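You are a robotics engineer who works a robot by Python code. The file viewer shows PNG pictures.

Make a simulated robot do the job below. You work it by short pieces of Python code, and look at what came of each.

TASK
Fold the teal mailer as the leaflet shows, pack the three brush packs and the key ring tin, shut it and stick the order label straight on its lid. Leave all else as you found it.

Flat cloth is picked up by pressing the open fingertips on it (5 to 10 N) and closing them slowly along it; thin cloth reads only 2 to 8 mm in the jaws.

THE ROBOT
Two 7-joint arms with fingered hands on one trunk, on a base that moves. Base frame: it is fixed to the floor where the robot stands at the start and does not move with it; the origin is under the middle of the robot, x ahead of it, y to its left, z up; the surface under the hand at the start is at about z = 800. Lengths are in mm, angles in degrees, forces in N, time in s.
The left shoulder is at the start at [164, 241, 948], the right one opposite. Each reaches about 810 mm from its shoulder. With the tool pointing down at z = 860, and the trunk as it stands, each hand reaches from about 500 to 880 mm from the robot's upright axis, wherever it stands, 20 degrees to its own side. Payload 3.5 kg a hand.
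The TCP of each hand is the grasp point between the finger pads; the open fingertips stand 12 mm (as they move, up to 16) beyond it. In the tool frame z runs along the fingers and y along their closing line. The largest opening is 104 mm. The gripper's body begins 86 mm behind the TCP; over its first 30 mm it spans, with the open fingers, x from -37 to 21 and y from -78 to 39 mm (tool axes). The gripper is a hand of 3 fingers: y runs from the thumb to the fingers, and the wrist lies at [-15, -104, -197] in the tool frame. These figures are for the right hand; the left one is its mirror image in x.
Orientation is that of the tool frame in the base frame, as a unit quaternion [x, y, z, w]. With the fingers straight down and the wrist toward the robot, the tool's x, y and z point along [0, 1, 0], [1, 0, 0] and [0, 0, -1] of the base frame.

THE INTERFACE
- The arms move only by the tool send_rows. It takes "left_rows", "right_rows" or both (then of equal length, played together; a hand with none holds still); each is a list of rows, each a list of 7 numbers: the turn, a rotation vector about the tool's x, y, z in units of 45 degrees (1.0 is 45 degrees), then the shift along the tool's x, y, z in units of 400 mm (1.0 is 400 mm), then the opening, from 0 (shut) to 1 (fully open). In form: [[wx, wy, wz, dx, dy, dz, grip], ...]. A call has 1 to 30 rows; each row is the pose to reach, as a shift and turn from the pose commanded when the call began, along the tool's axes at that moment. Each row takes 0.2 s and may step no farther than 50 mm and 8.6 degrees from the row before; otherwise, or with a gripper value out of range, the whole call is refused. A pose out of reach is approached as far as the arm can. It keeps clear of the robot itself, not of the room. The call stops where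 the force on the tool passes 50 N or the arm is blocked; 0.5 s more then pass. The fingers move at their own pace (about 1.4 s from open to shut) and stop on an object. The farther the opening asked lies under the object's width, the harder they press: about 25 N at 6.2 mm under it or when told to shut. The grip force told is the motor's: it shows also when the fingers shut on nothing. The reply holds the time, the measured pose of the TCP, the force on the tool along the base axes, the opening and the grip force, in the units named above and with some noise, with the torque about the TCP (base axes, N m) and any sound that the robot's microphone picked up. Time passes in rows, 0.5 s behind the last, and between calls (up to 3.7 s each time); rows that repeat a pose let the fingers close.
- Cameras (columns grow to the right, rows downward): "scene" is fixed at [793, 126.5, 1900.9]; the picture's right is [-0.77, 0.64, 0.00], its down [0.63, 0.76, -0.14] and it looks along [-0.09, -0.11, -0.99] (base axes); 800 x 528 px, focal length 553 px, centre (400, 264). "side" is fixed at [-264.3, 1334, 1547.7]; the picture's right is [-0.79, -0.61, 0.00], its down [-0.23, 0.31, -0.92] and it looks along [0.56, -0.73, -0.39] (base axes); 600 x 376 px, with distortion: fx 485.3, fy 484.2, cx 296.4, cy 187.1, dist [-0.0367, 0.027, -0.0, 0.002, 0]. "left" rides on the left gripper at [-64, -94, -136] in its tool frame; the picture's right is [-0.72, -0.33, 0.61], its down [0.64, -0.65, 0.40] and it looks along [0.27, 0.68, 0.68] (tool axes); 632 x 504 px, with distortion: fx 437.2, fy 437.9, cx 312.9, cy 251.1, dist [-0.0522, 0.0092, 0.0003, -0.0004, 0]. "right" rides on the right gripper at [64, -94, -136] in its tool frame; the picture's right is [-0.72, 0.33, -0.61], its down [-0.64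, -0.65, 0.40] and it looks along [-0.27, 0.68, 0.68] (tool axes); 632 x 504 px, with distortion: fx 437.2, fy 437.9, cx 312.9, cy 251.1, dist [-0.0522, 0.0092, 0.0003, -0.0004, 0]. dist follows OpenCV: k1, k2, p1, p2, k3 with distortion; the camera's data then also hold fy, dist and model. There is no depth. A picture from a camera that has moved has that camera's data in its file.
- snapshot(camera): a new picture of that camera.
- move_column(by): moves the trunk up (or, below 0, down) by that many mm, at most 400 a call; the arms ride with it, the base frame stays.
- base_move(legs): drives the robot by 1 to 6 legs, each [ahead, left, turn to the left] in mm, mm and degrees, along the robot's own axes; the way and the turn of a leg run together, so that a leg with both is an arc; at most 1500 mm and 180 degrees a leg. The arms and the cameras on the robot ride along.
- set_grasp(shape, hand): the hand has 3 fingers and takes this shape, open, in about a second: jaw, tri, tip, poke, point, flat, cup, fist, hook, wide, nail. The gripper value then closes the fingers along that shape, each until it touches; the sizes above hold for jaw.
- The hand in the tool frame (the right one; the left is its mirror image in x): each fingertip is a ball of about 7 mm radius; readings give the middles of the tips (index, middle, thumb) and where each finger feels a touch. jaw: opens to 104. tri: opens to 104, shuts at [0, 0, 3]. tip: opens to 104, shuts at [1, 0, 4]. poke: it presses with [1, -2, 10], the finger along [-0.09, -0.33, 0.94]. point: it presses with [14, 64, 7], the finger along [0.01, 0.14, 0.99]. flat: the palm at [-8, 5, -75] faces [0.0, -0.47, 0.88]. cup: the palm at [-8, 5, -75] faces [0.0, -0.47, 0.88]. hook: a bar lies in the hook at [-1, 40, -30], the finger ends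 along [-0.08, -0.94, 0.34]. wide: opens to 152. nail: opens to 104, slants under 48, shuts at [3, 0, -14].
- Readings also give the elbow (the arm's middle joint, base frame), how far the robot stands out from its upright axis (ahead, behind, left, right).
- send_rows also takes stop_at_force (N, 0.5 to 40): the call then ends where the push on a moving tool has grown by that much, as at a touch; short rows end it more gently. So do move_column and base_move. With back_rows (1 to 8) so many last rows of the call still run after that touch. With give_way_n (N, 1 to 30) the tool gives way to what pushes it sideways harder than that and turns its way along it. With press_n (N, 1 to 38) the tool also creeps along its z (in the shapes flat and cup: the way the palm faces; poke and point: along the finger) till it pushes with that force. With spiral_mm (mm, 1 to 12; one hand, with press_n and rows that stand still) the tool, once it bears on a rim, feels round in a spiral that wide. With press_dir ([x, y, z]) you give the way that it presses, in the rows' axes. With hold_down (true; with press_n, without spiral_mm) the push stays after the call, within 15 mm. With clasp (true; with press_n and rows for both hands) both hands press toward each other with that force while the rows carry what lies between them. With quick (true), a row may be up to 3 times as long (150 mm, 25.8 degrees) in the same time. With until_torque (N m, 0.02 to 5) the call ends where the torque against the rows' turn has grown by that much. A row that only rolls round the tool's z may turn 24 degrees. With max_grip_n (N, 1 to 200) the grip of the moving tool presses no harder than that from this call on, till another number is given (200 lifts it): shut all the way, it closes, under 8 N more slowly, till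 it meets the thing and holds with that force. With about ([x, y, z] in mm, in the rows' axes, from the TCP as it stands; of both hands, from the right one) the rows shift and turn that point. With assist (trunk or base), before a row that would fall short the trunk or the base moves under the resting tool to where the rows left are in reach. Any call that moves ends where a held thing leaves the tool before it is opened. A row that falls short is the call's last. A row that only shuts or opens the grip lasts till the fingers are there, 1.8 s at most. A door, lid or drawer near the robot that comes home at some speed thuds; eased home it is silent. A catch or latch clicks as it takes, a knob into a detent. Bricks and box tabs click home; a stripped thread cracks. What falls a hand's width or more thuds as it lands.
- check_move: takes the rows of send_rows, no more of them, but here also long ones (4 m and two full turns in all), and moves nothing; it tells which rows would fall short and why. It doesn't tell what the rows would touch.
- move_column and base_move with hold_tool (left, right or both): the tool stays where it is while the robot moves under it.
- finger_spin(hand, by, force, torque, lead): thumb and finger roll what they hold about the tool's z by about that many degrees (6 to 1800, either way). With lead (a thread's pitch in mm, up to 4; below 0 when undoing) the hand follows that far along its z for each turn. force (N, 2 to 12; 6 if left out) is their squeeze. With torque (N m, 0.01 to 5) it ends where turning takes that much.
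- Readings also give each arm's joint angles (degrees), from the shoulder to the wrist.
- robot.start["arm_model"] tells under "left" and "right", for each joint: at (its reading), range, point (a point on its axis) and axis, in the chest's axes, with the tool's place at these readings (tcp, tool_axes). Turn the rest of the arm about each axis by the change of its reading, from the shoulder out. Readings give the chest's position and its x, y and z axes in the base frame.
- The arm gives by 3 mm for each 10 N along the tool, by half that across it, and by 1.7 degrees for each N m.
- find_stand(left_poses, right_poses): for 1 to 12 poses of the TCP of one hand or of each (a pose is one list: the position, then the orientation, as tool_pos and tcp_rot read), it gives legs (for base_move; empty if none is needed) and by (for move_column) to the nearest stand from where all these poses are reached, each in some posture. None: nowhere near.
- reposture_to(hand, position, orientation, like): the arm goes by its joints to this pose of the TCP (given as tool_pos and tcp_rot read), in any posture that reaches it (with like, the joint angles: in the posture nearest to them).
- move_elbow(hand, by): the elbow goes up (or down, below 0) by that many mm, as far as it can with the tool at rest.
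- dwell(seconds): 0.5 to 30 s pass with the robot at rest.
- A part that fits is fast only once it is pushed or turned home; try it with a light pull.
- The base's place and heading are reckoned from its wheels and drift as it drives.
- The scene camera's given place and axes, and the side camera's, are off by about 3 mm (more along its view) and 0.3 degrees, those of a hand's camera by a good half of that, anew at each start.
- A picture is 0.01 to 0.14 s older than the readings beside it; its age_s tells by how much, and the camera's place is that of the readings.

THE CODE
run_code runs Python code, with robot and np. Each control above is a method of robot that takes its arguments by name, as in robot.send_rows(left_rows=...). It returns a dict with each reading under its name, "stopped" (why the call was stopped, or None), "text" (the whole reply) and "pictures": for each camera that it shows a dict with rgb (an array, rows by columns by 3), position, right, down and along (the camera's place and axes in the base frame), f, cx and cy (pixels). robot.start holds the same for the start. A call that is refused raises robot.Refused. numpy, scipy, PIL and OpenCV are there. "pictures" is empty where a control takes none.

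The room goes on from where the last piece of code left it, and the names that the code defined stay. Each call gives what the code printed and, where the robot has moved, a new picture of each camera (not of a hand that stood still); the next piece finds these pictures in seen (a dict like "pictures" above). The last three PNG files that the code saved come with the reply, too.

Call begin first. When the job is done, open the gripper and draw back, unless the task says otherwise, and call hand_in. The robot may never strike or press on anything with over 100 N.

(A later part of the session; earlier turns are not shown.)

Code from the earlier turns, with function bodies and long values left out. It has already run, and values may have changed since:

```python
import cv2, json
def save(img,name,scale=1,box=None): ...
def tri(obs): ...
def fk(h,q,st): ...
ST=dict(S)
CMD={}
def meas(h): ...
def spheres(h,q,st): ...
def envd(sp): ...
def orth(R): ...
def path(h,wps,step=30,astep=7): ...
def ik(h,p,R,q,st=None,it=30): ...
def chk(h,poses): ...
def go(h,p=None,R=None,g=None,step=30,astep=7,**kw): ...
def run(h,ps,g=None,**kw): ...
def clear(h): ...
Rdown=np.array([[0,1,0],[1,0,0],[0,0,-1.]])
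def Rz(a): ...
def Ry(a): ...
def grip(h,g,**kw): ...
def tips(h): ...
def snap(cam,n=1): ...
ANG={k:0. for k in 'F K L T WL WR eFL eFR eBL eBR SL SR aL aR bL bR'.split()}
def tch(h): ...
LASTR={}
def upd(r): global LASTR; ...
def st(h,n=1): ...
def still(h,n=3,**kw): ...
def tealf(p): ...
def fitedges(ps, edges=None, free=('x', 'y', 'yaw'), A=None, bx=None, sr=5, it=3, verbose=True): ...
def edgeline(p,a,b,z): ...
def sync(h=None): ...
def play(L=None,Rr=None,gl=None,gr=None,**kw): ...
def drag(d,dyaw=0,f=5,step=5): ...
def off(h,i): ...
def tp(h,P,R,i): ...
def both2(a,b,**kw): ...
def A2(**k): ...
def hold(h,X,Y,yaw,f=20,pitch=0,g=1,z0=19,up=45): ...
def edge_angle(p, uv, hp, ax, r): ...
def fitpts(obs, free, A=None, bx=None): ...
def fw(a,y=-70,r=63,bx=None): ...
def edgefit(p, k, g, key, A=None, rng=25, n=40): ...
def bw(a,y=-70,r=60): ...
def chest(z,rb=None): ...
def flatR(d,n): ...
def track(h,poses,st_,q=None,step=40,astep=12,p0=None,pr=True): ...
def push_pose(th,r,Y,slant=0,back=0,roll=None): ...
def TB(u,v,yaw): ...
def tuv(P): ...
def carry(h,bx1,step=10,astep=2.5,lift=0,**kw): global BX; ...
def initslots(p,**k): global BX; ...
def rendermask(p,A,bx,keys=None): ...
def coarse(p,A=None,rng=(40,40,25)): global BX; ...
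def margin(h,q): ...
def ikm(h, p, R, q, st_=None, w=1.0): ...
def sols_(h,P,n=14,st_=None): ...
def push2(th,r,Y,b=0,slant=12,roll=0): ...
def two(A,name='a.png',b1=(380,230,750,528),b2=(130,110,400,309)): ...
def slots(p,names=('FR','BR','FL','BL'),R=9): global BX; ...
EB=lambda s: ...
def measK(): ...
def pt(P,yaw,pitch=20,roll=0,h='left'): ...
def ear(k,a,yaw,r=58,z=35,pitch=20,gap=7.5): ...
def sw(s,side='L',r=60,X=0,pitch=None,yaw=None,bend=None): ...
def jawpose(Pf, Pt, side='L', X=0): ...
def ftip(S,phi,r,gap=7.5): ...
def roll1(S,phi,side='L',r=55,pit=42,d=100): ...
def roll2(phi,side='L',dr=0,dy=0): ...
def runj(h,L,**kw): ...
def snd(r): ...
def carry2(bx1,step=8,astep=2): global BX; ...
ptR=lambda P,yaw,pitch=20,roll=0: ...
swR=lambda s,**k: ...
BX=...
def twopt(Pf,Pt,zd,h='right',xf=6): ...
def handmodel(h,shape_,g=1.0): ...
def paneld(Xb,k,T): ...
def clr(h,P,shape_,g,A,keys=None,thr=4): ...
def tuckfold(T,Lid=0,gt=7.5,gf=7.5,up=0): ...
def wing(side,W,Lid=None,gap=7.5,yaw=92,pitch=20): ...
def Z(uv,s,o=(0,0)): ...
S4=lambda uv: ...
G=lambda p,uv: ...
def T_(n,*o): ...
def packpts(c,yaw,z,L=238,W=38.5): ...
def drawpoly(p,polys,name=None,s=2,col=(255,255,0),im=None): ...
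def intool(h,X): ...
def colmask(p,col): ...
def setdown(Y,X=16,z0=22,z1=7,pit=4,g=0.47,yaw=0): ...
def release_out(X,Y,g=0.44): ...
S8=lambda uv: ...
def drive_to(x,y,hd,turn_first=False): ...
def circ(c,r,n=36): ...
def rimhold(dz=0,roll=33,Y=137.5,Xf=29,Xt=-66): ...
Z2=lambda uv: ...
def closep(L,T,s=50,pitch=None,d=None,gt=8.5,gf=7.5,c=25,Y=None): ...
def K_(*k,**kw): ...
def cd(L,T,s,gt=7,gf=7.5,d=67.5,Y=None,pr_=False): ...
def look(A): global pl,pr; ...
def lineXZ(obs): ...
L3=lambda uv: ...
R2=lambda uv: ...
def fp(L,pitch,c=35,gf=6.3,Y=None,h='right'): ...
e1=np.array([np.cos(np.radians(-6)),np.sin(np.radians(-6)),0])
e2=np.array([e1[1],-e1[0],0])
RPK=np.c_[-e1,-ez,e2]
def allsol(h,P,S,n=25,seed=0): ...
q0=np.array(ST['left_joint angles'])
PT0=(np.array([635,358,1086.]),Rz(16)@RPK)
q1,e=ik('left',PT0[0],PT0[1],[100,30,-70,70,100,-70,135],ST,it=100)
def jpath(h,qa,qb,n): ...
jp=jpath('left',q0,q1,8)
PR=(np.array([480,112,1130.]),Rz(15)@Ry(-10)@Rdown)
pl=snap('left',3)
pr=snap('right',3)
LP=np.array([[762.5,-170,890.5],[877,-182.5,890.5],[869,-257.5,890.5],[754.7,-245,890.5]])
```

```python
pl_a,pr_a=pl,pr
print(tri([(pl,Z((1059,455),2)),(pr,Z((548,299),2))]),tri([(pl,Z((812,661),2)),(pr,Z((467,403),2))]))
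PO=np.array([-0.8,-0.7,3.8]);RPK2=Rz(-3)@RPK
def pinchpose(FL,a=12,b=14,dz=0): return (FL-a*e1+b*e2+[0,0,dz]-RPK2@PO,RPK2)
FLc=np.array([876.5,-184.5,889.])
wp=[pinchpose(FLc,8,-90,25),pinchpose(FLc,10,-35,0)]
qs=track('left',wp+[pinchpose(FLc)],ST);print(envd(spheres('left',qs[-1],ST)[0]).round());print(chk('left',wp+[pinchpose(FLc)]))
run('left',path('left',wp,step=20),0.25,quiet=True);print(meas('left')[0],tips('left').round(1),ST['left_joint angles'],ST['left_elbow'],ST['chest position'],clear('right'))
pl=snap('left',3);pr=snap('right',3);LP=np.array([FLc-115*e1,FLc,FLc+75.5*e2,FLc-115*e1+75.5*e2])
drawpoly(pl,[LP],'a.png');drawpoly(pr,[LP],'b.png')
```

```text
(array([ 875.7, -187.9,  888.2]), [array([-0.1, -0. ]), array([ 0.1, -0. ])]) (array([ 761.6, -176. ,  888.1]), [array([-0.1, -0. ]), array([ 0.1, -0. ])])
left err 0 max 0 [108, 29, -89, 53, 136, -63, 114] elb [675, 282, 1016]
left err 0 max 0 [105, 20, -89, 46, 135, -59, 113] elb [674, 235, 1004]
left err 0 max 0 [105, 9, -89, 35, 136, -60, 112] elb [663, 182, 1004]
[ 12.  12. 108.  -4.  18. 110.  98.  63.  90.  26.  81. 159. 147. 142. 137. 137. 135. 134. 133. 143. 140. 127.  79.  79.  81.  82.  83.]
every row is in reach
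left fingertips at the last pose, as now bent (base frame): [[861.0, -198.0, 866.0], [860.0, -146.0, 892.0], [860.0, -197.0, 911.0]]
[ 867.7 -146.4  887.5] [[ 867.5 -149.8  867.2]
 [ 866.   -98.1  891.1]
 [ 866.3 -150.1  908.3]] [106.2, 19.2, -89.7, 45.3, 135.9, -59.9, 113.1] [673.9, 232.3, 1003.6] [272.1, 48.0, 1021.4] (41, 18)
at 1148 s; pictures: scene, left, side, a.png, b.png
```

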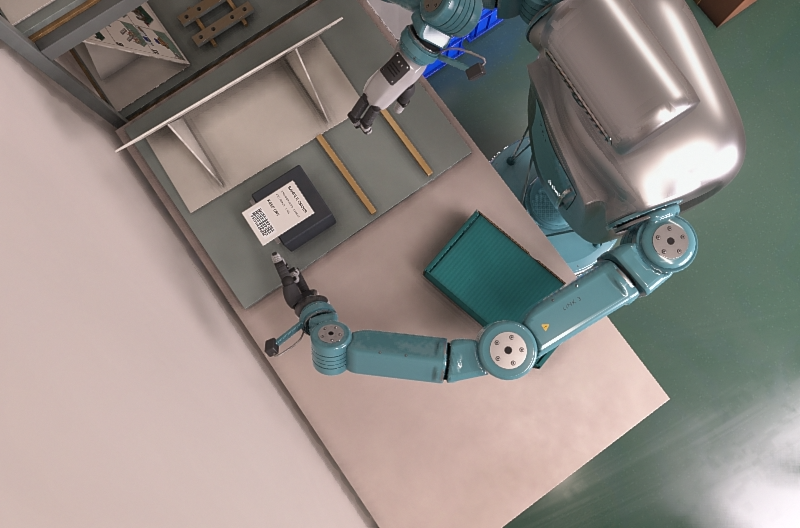

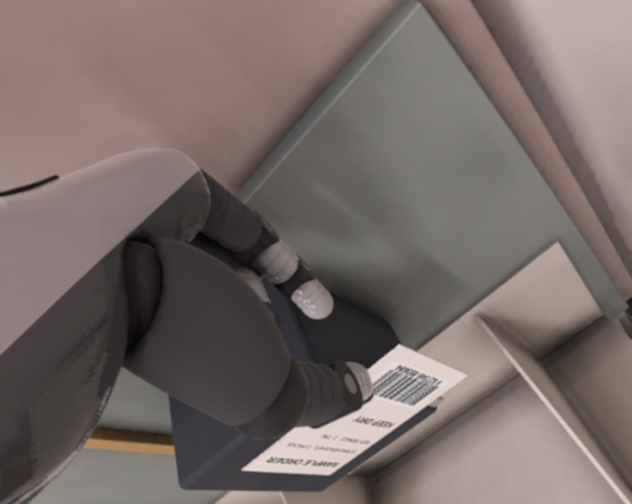

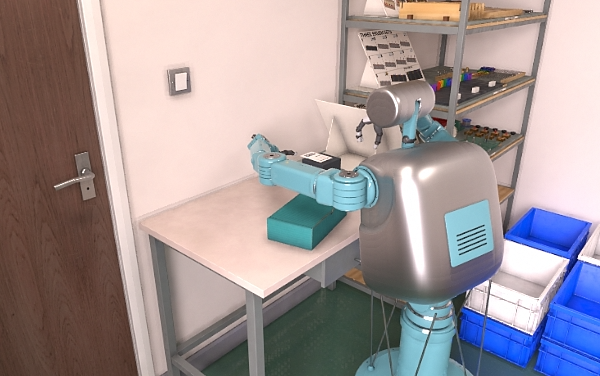

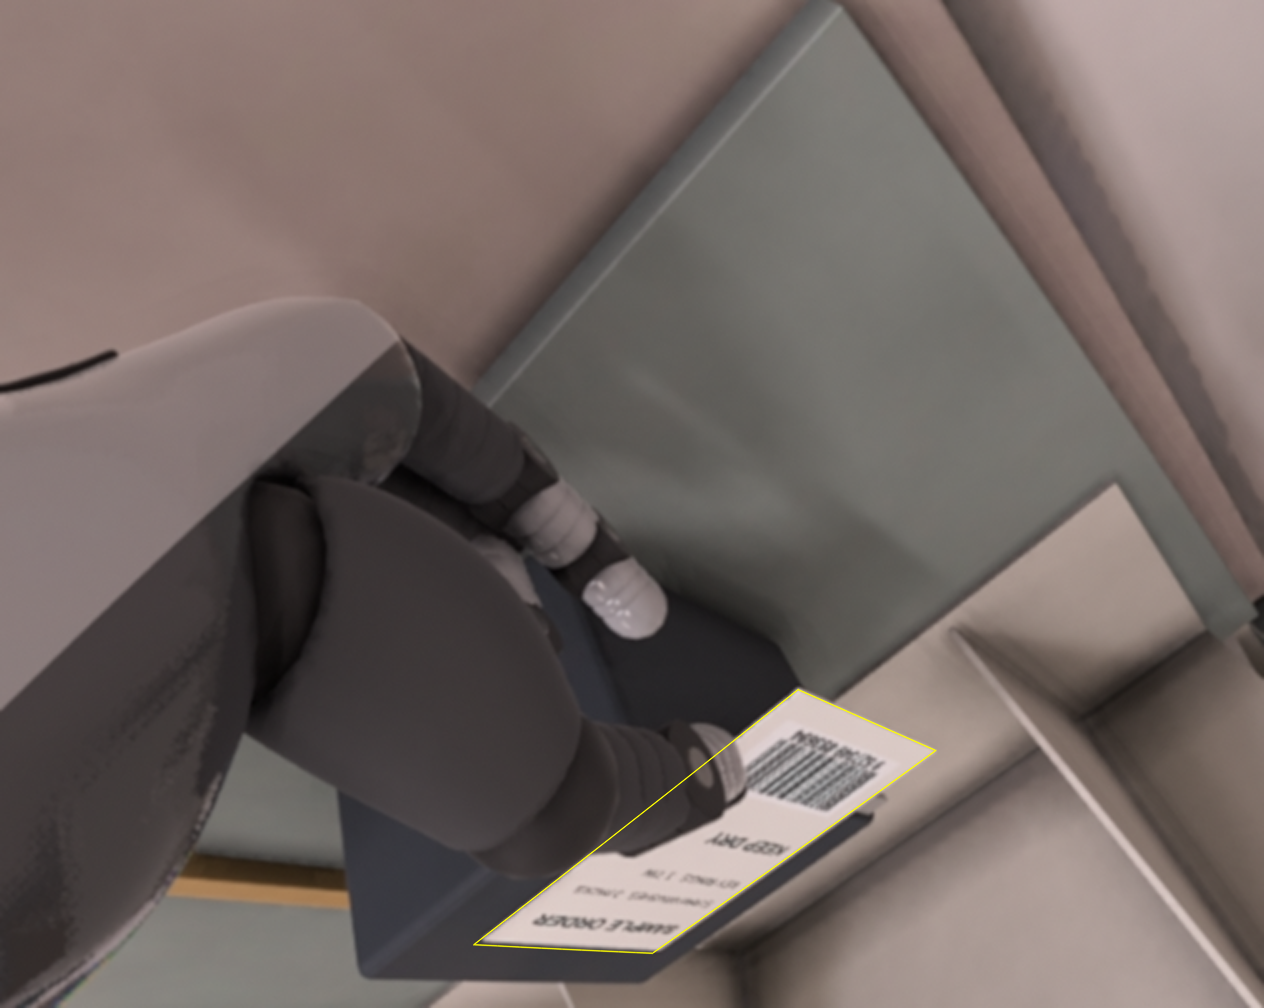

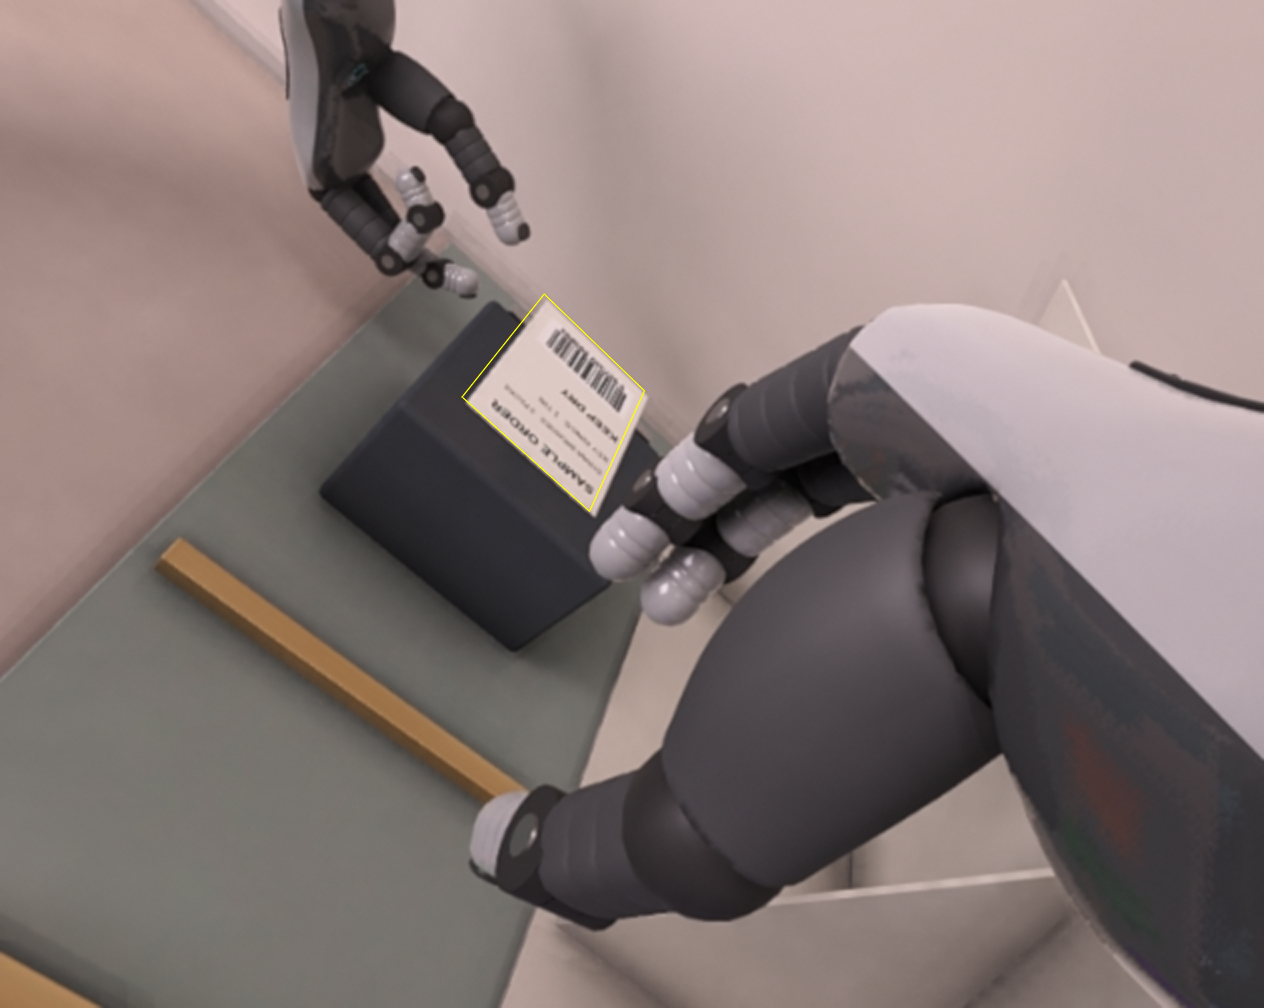

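```python
FLc=np.array([876.2,-186.2,888.6])
P=pinchpose(FLc,11.5,15)
r=run('left',path('left',[P],step=5),stop_at_force=2,quiet=True);print(r['stopped'],meas('left')[0],tips('left').round(1),tch('left'),ST['left_wrist_force'])
grip('left',0.1);print(tips('left').round(1),tch('left'))
pl=snap('left',3);pr=snap('right',3);sc=snap('scene',3)
save(np.hstack([cv2.resize(pl['rgb'][250:500,220:470],None,fx=3.6,fy=3.6,interpolation=cv2.INTER_CUBIC),cv2.resize(pr['rgb'][90:240,200:350],None,fx=6,fy=6,interpolation=cv2.INTER_CUBIC)]),'a.png');save(sc['rgb'],'b.png',8,(220,165,345,290))
```

```text
None [ 865.  -195.4  888.2] [[ 864.9 -198.9  867.9]
 [ 863.4 -147.1  891.6]
 [ 863.5 -199.   909. ]] None [0.3, 0.1, -0.6]
[[ 865.4 -199.   880.2]
 [ 864.1 -147.1  892.7]
 [ 864.6 -197.5  898.3]] None
at 1152 s; pictures: scene, left, side, a.png, b.png
```

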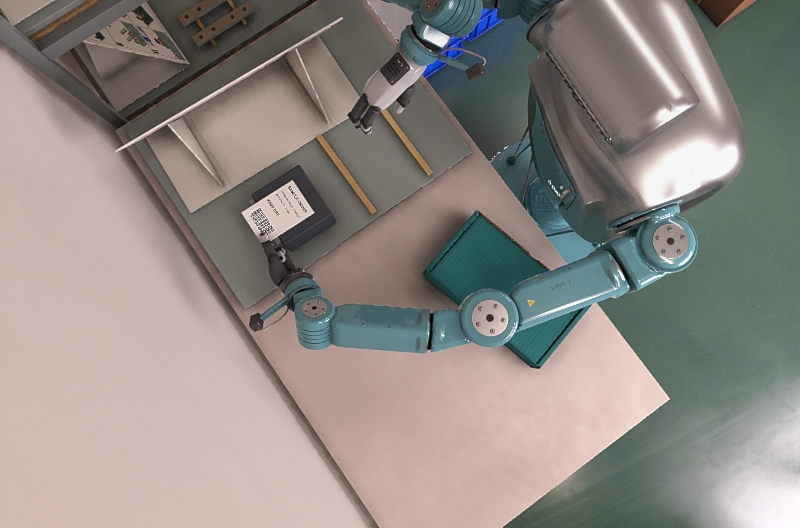

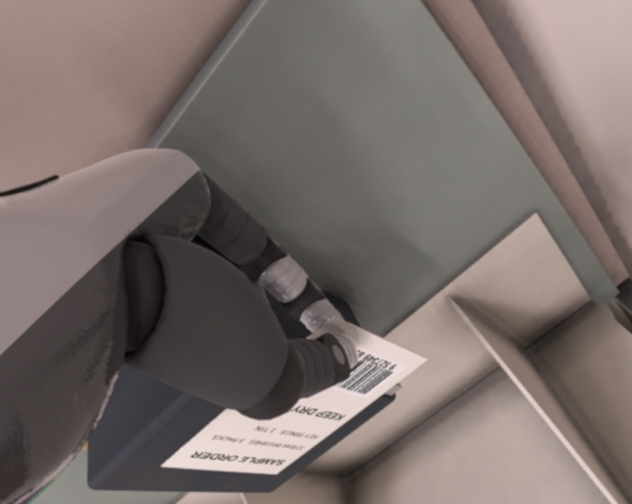

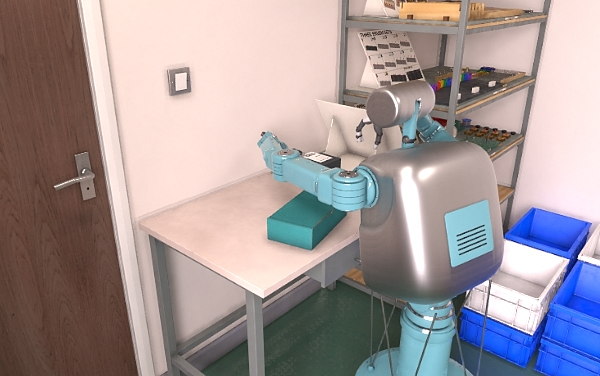

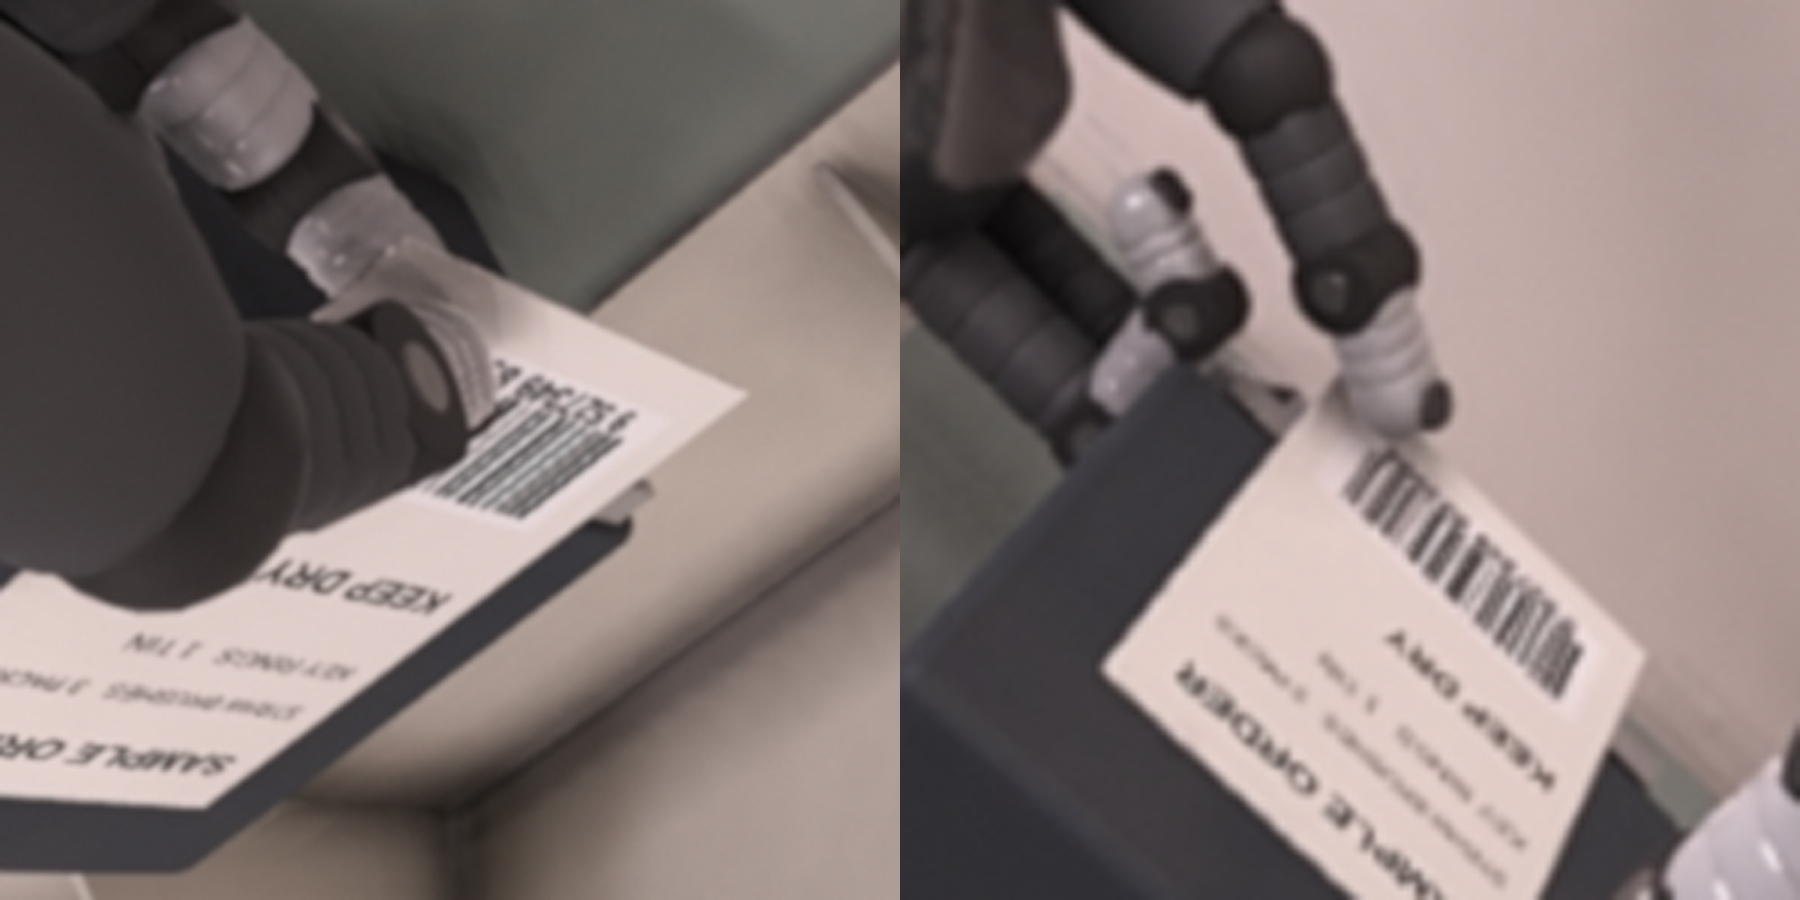

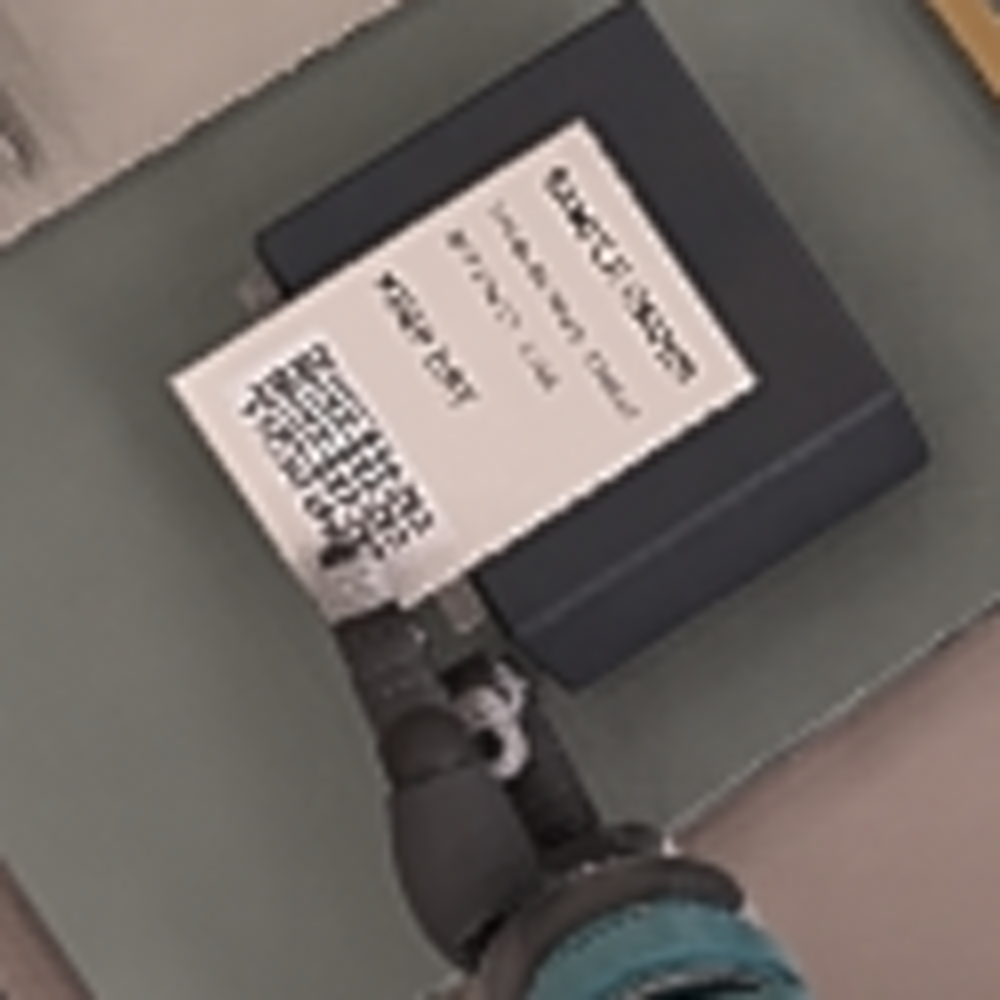

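```python
grip('left',0.0,max_grip_n=6);still('left',6);print(ST['left_fingertips'],ST['left_gripper_width'],ST['left_grasp_force'],tch('left'),LASTR.get('left_mean force'));snd(LASTR)
def labview(n='a.png'):
    global pl,pr
    pl=snap('left',2);pr=snap('right',2)
    save(np.hstack([cv2.resize(pl['rgb'][250:504,100:470],None,fx=2.9,fy=2.9,interpolation=cv2.INTER_CUBIC)[:720],cv2.resize(pr['rgb'][90:270,200:350],None,fx=4,fy=4,interpolation=cv2.INTER_CUBIC)]),n)
labview('a.png')
r=go('left',CMD['left'][0]+[0,0,6],step=1,stop_at_force=2.5,quiet=True);print(r['stopped']);still('left',4);print(meas('left')[0],ST['left_fingertips'],tch('left'),LASTR.get('left_mean force'));snd(r)
labview('b.png')
```

```text
[[-0.8, 5.3, 3.9], [9.2, -3.0, -58.9], [0.7, -5.4, 2.7]] 0.2 6.2 [[-0.7, -0.4, 4.3], None, [0.6, -1.0, 3.2]] [0.1, -0.03, 0.31]
None
[ 863.1 -194.9  894.6] [[-0.8, 5.3, 3.9], [9.2, -3.0, -58.9], [0.7, -5.4, 2.7]] [[-1.4, 0.1, 3.7], None, [-0.2, 0.3, 2.7]] [-0.16, -0.33, -0.14]
at 1157 s; pictures: scene, left, side, a.png, b.png
```

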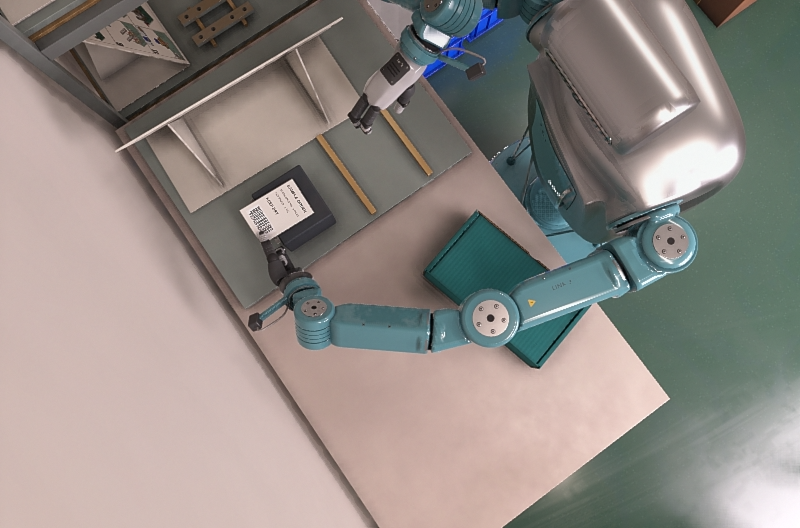

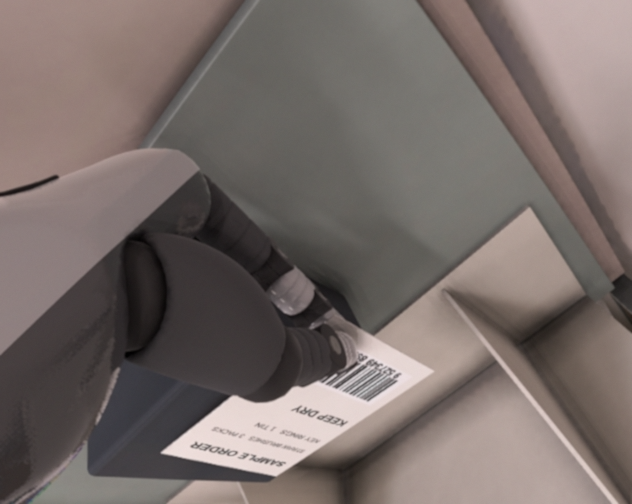

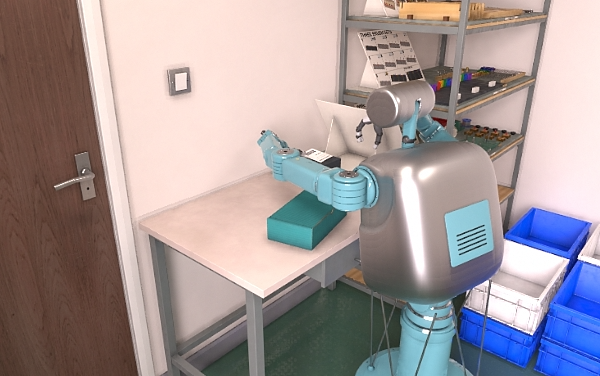

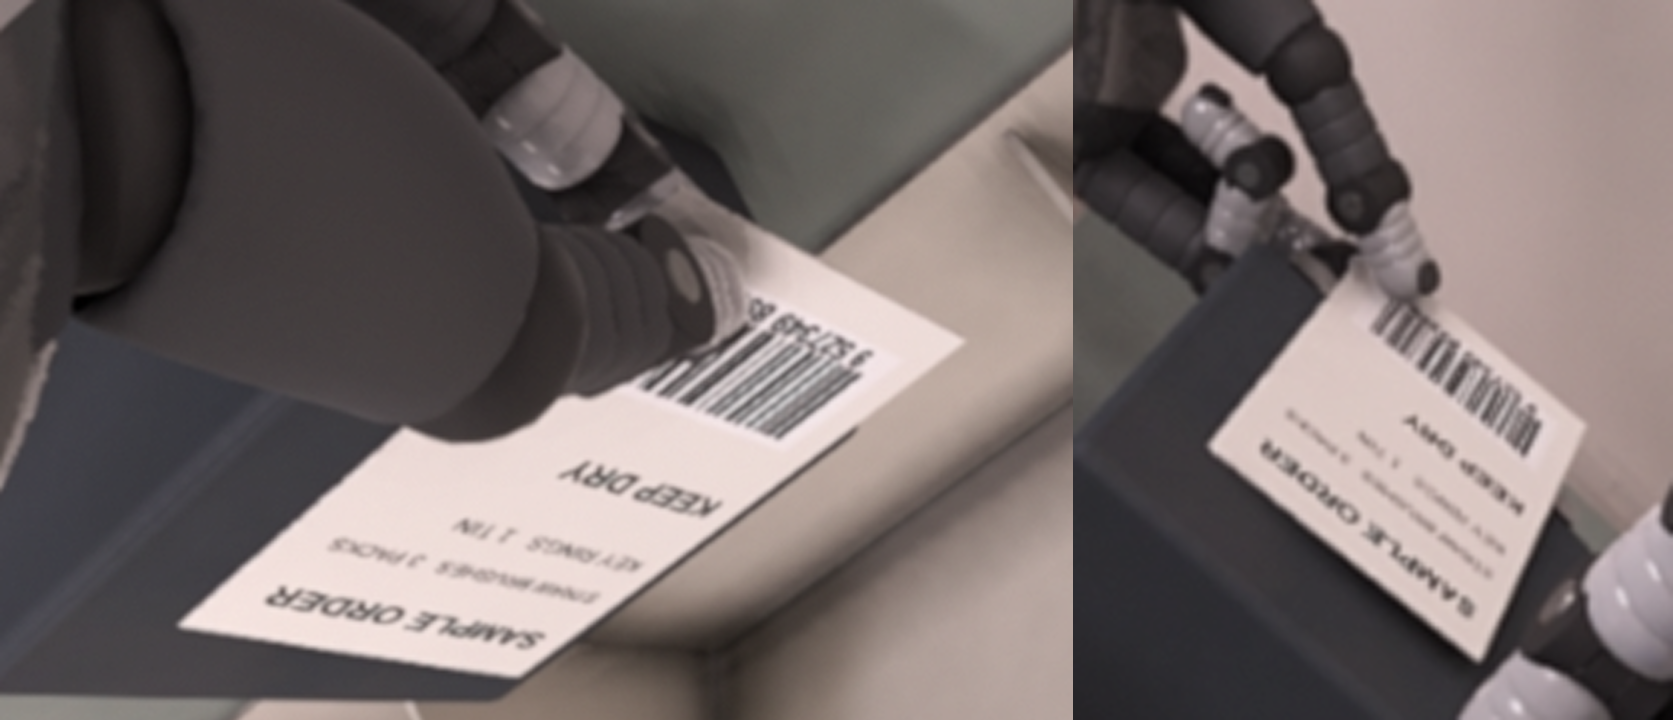

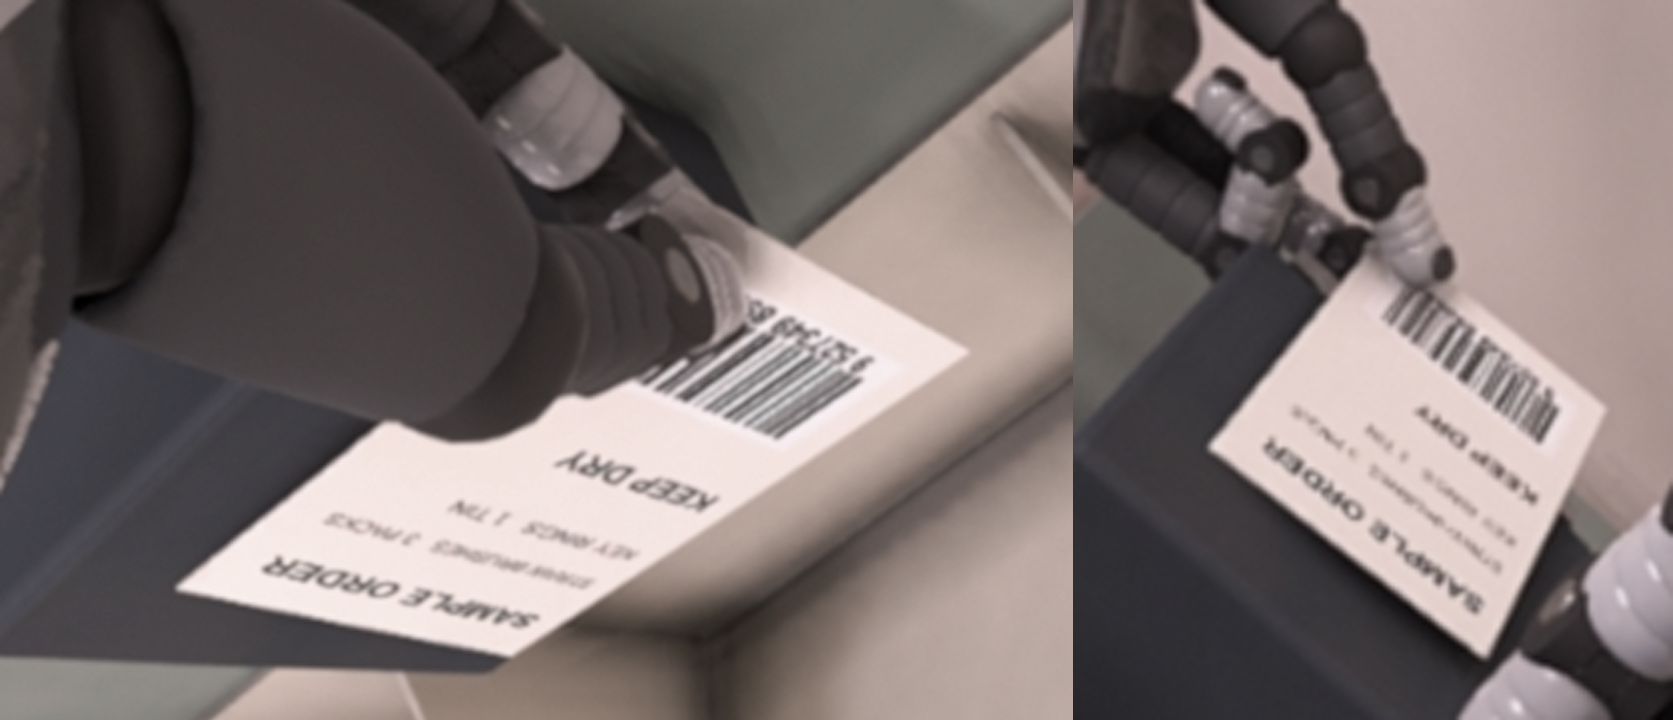

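```python
r=go('left',CMD['left'][0]+[-2,0,35],step=3,stop_at_force=2.5,quiet=True);print(r['stopped']);still('left',4);print(meas('left')[0],ST['left_fingertips'],tch('left'),LASTR.get('left_mean force'));snd(r)
pl=snap('left',3);pr=snap('right',3);sc=snap('scene',3)
save(pl['rgb'],'a.png',2);save(pr['rgb'],'b.png',4,(150,40,450,300));save(sc['rgb'],'c.png',8,(215,160,345,290))
```

```text
None
[ 862.6 -195.6  929.7] [[-0.8, 5.3, 3.9], [9.2, -3.0, -58.9], [0.7, -5.4, 2.7]] [[-0.7, 0.2, 4.1], None, [0.4, -0.1, 3.1]] [0.1, 0.12, -0.15]
at 1161 s; pictures: scene, left, side, a.png, b.png, c.png
```

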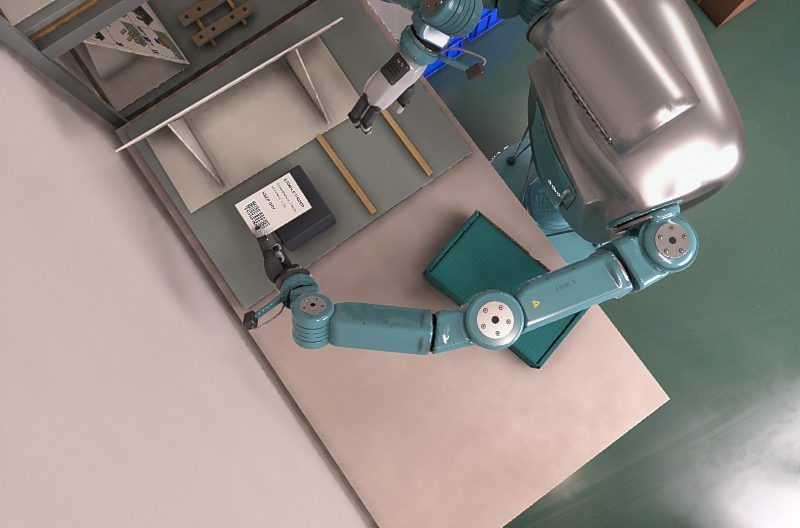

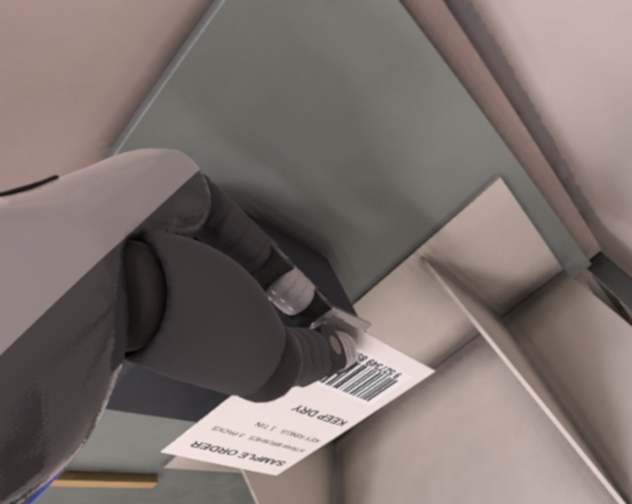

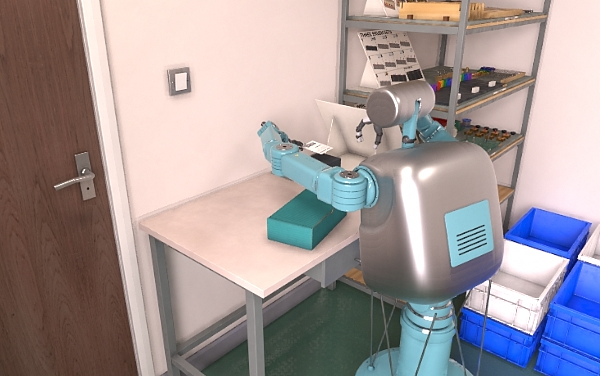

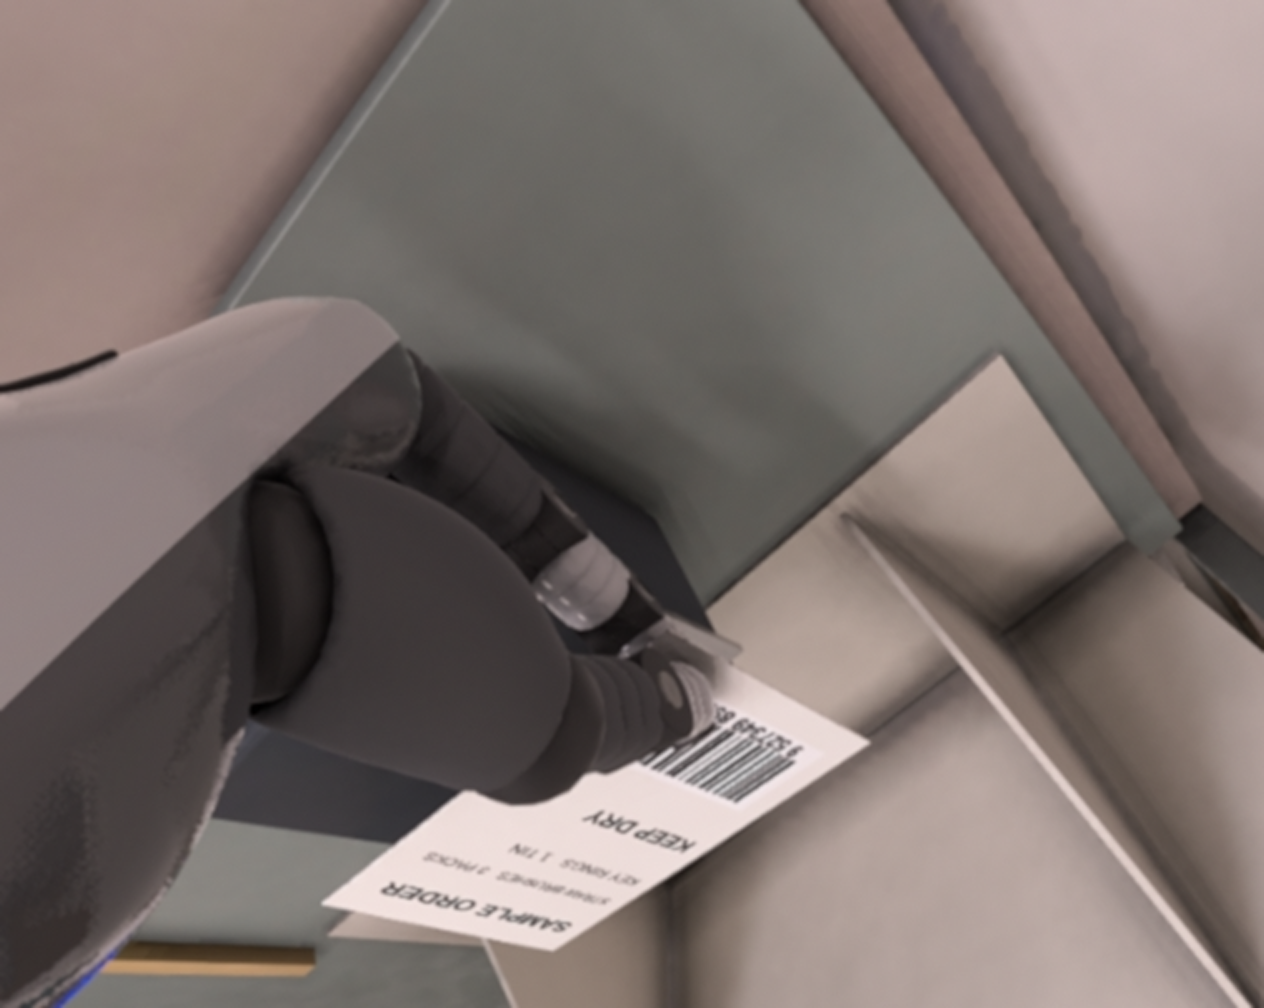

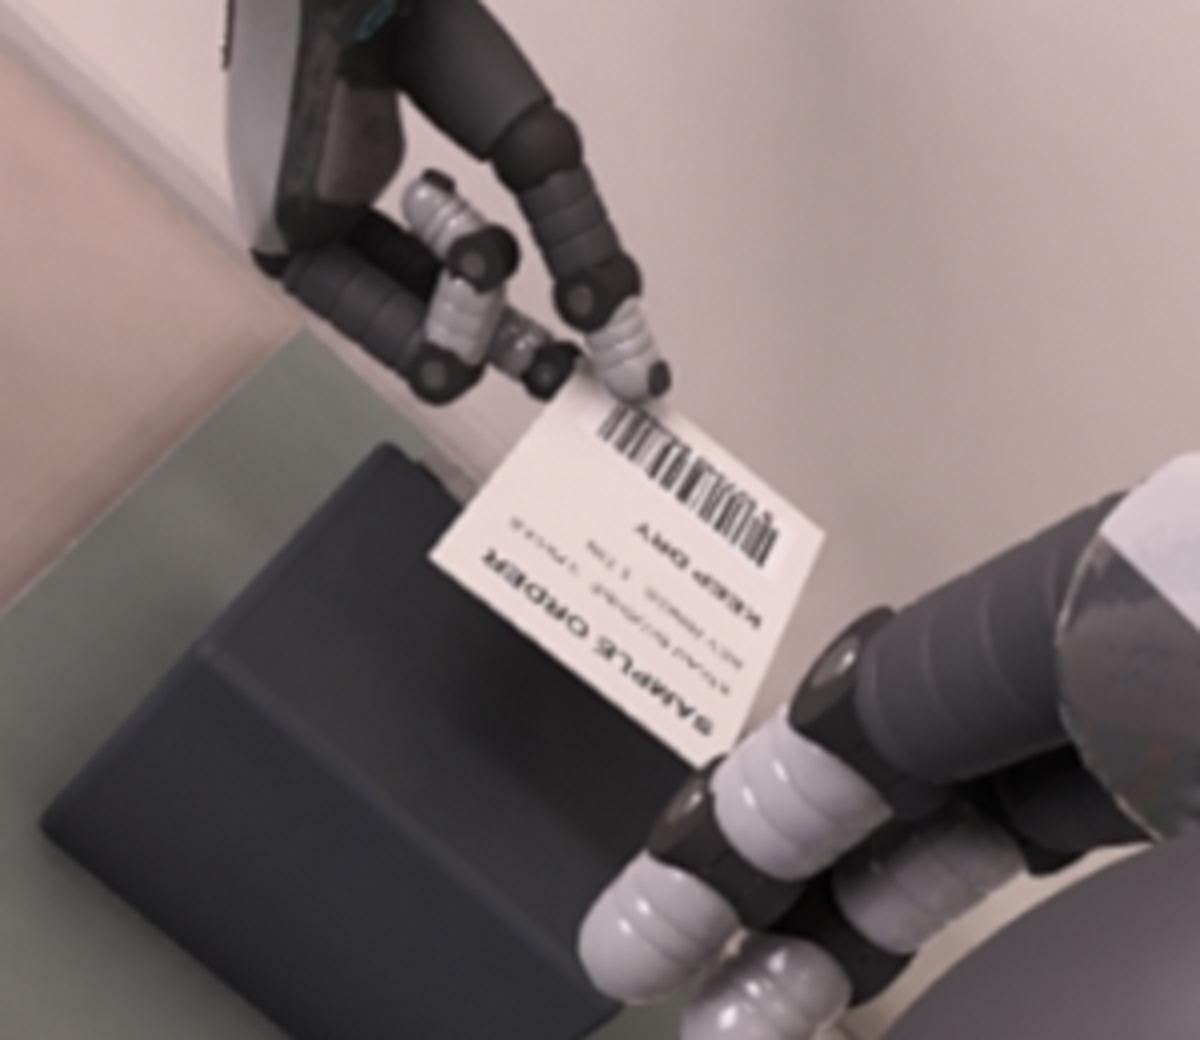

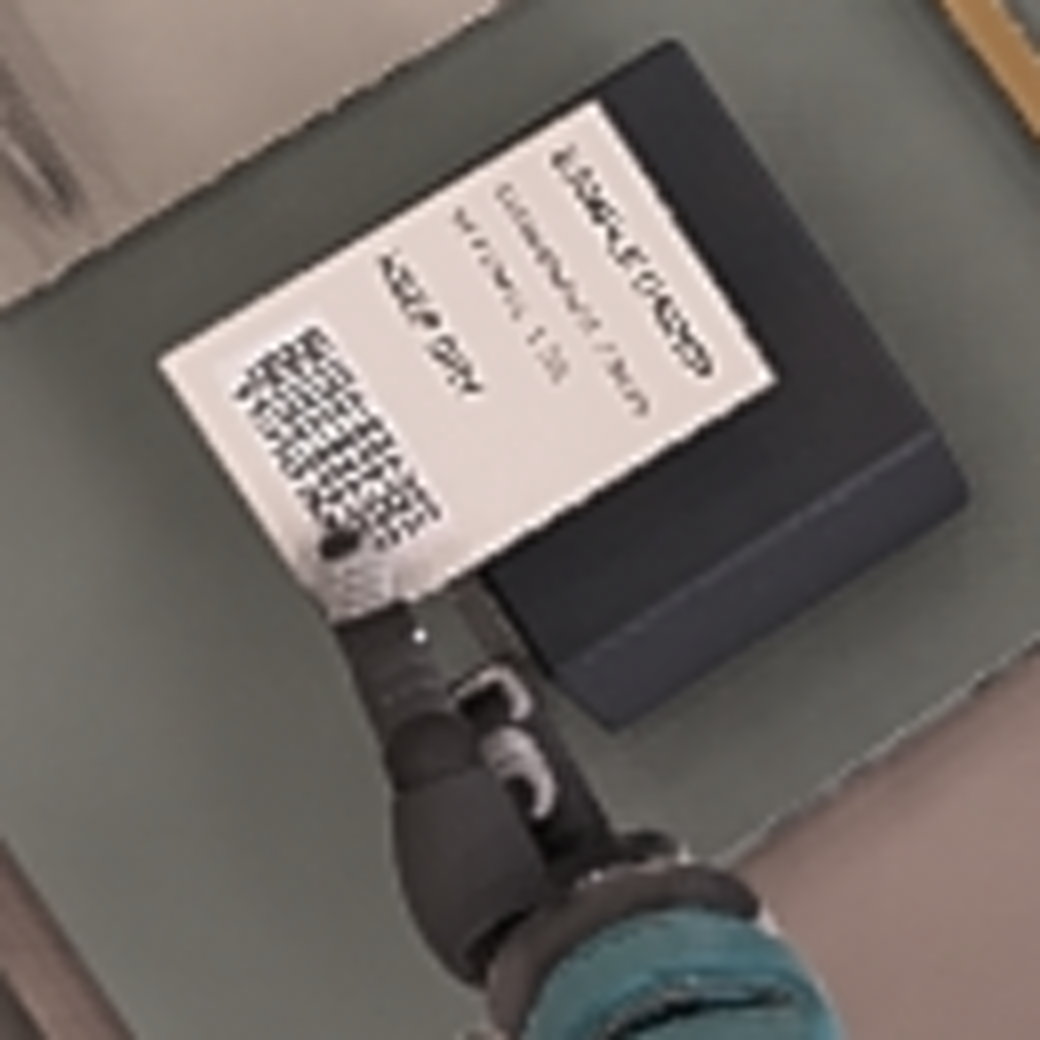

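```python
import inspect
print(st('left'),st('right'))
print(BX,ANG)
```

```text
left tips [[233.1, -408.2, 123.9], [242.8, -345.4, 132.2], [231.9, -406.6, 134.6]] F [ 0.3 -0.   0.9] touch None w 0.2
right tips [[-21.9, -365.2, 202.3], [-24.9, -381.6, 202.6], [-88.3, -355.1, 192.1]] F [-0.4  0.3 -0.2] touch None w 53.3
None None
[570.9 168.9   8.7] {'F': np.float64(89.04932552042531), 'K': 90, 'L': 91.3, 'T': 88, 'WL': 92.5, 'WR': 89, 'eFL': 90, 'eFR': 90, 'eBL': 90, 'eBR': 90, 'SL': 90, 'SR': 90, 'aL': 90, 'aR': 90, 'bL': 90, 'bR': 90}
at 1161 s; pictures: none, as the robot has not moved
```

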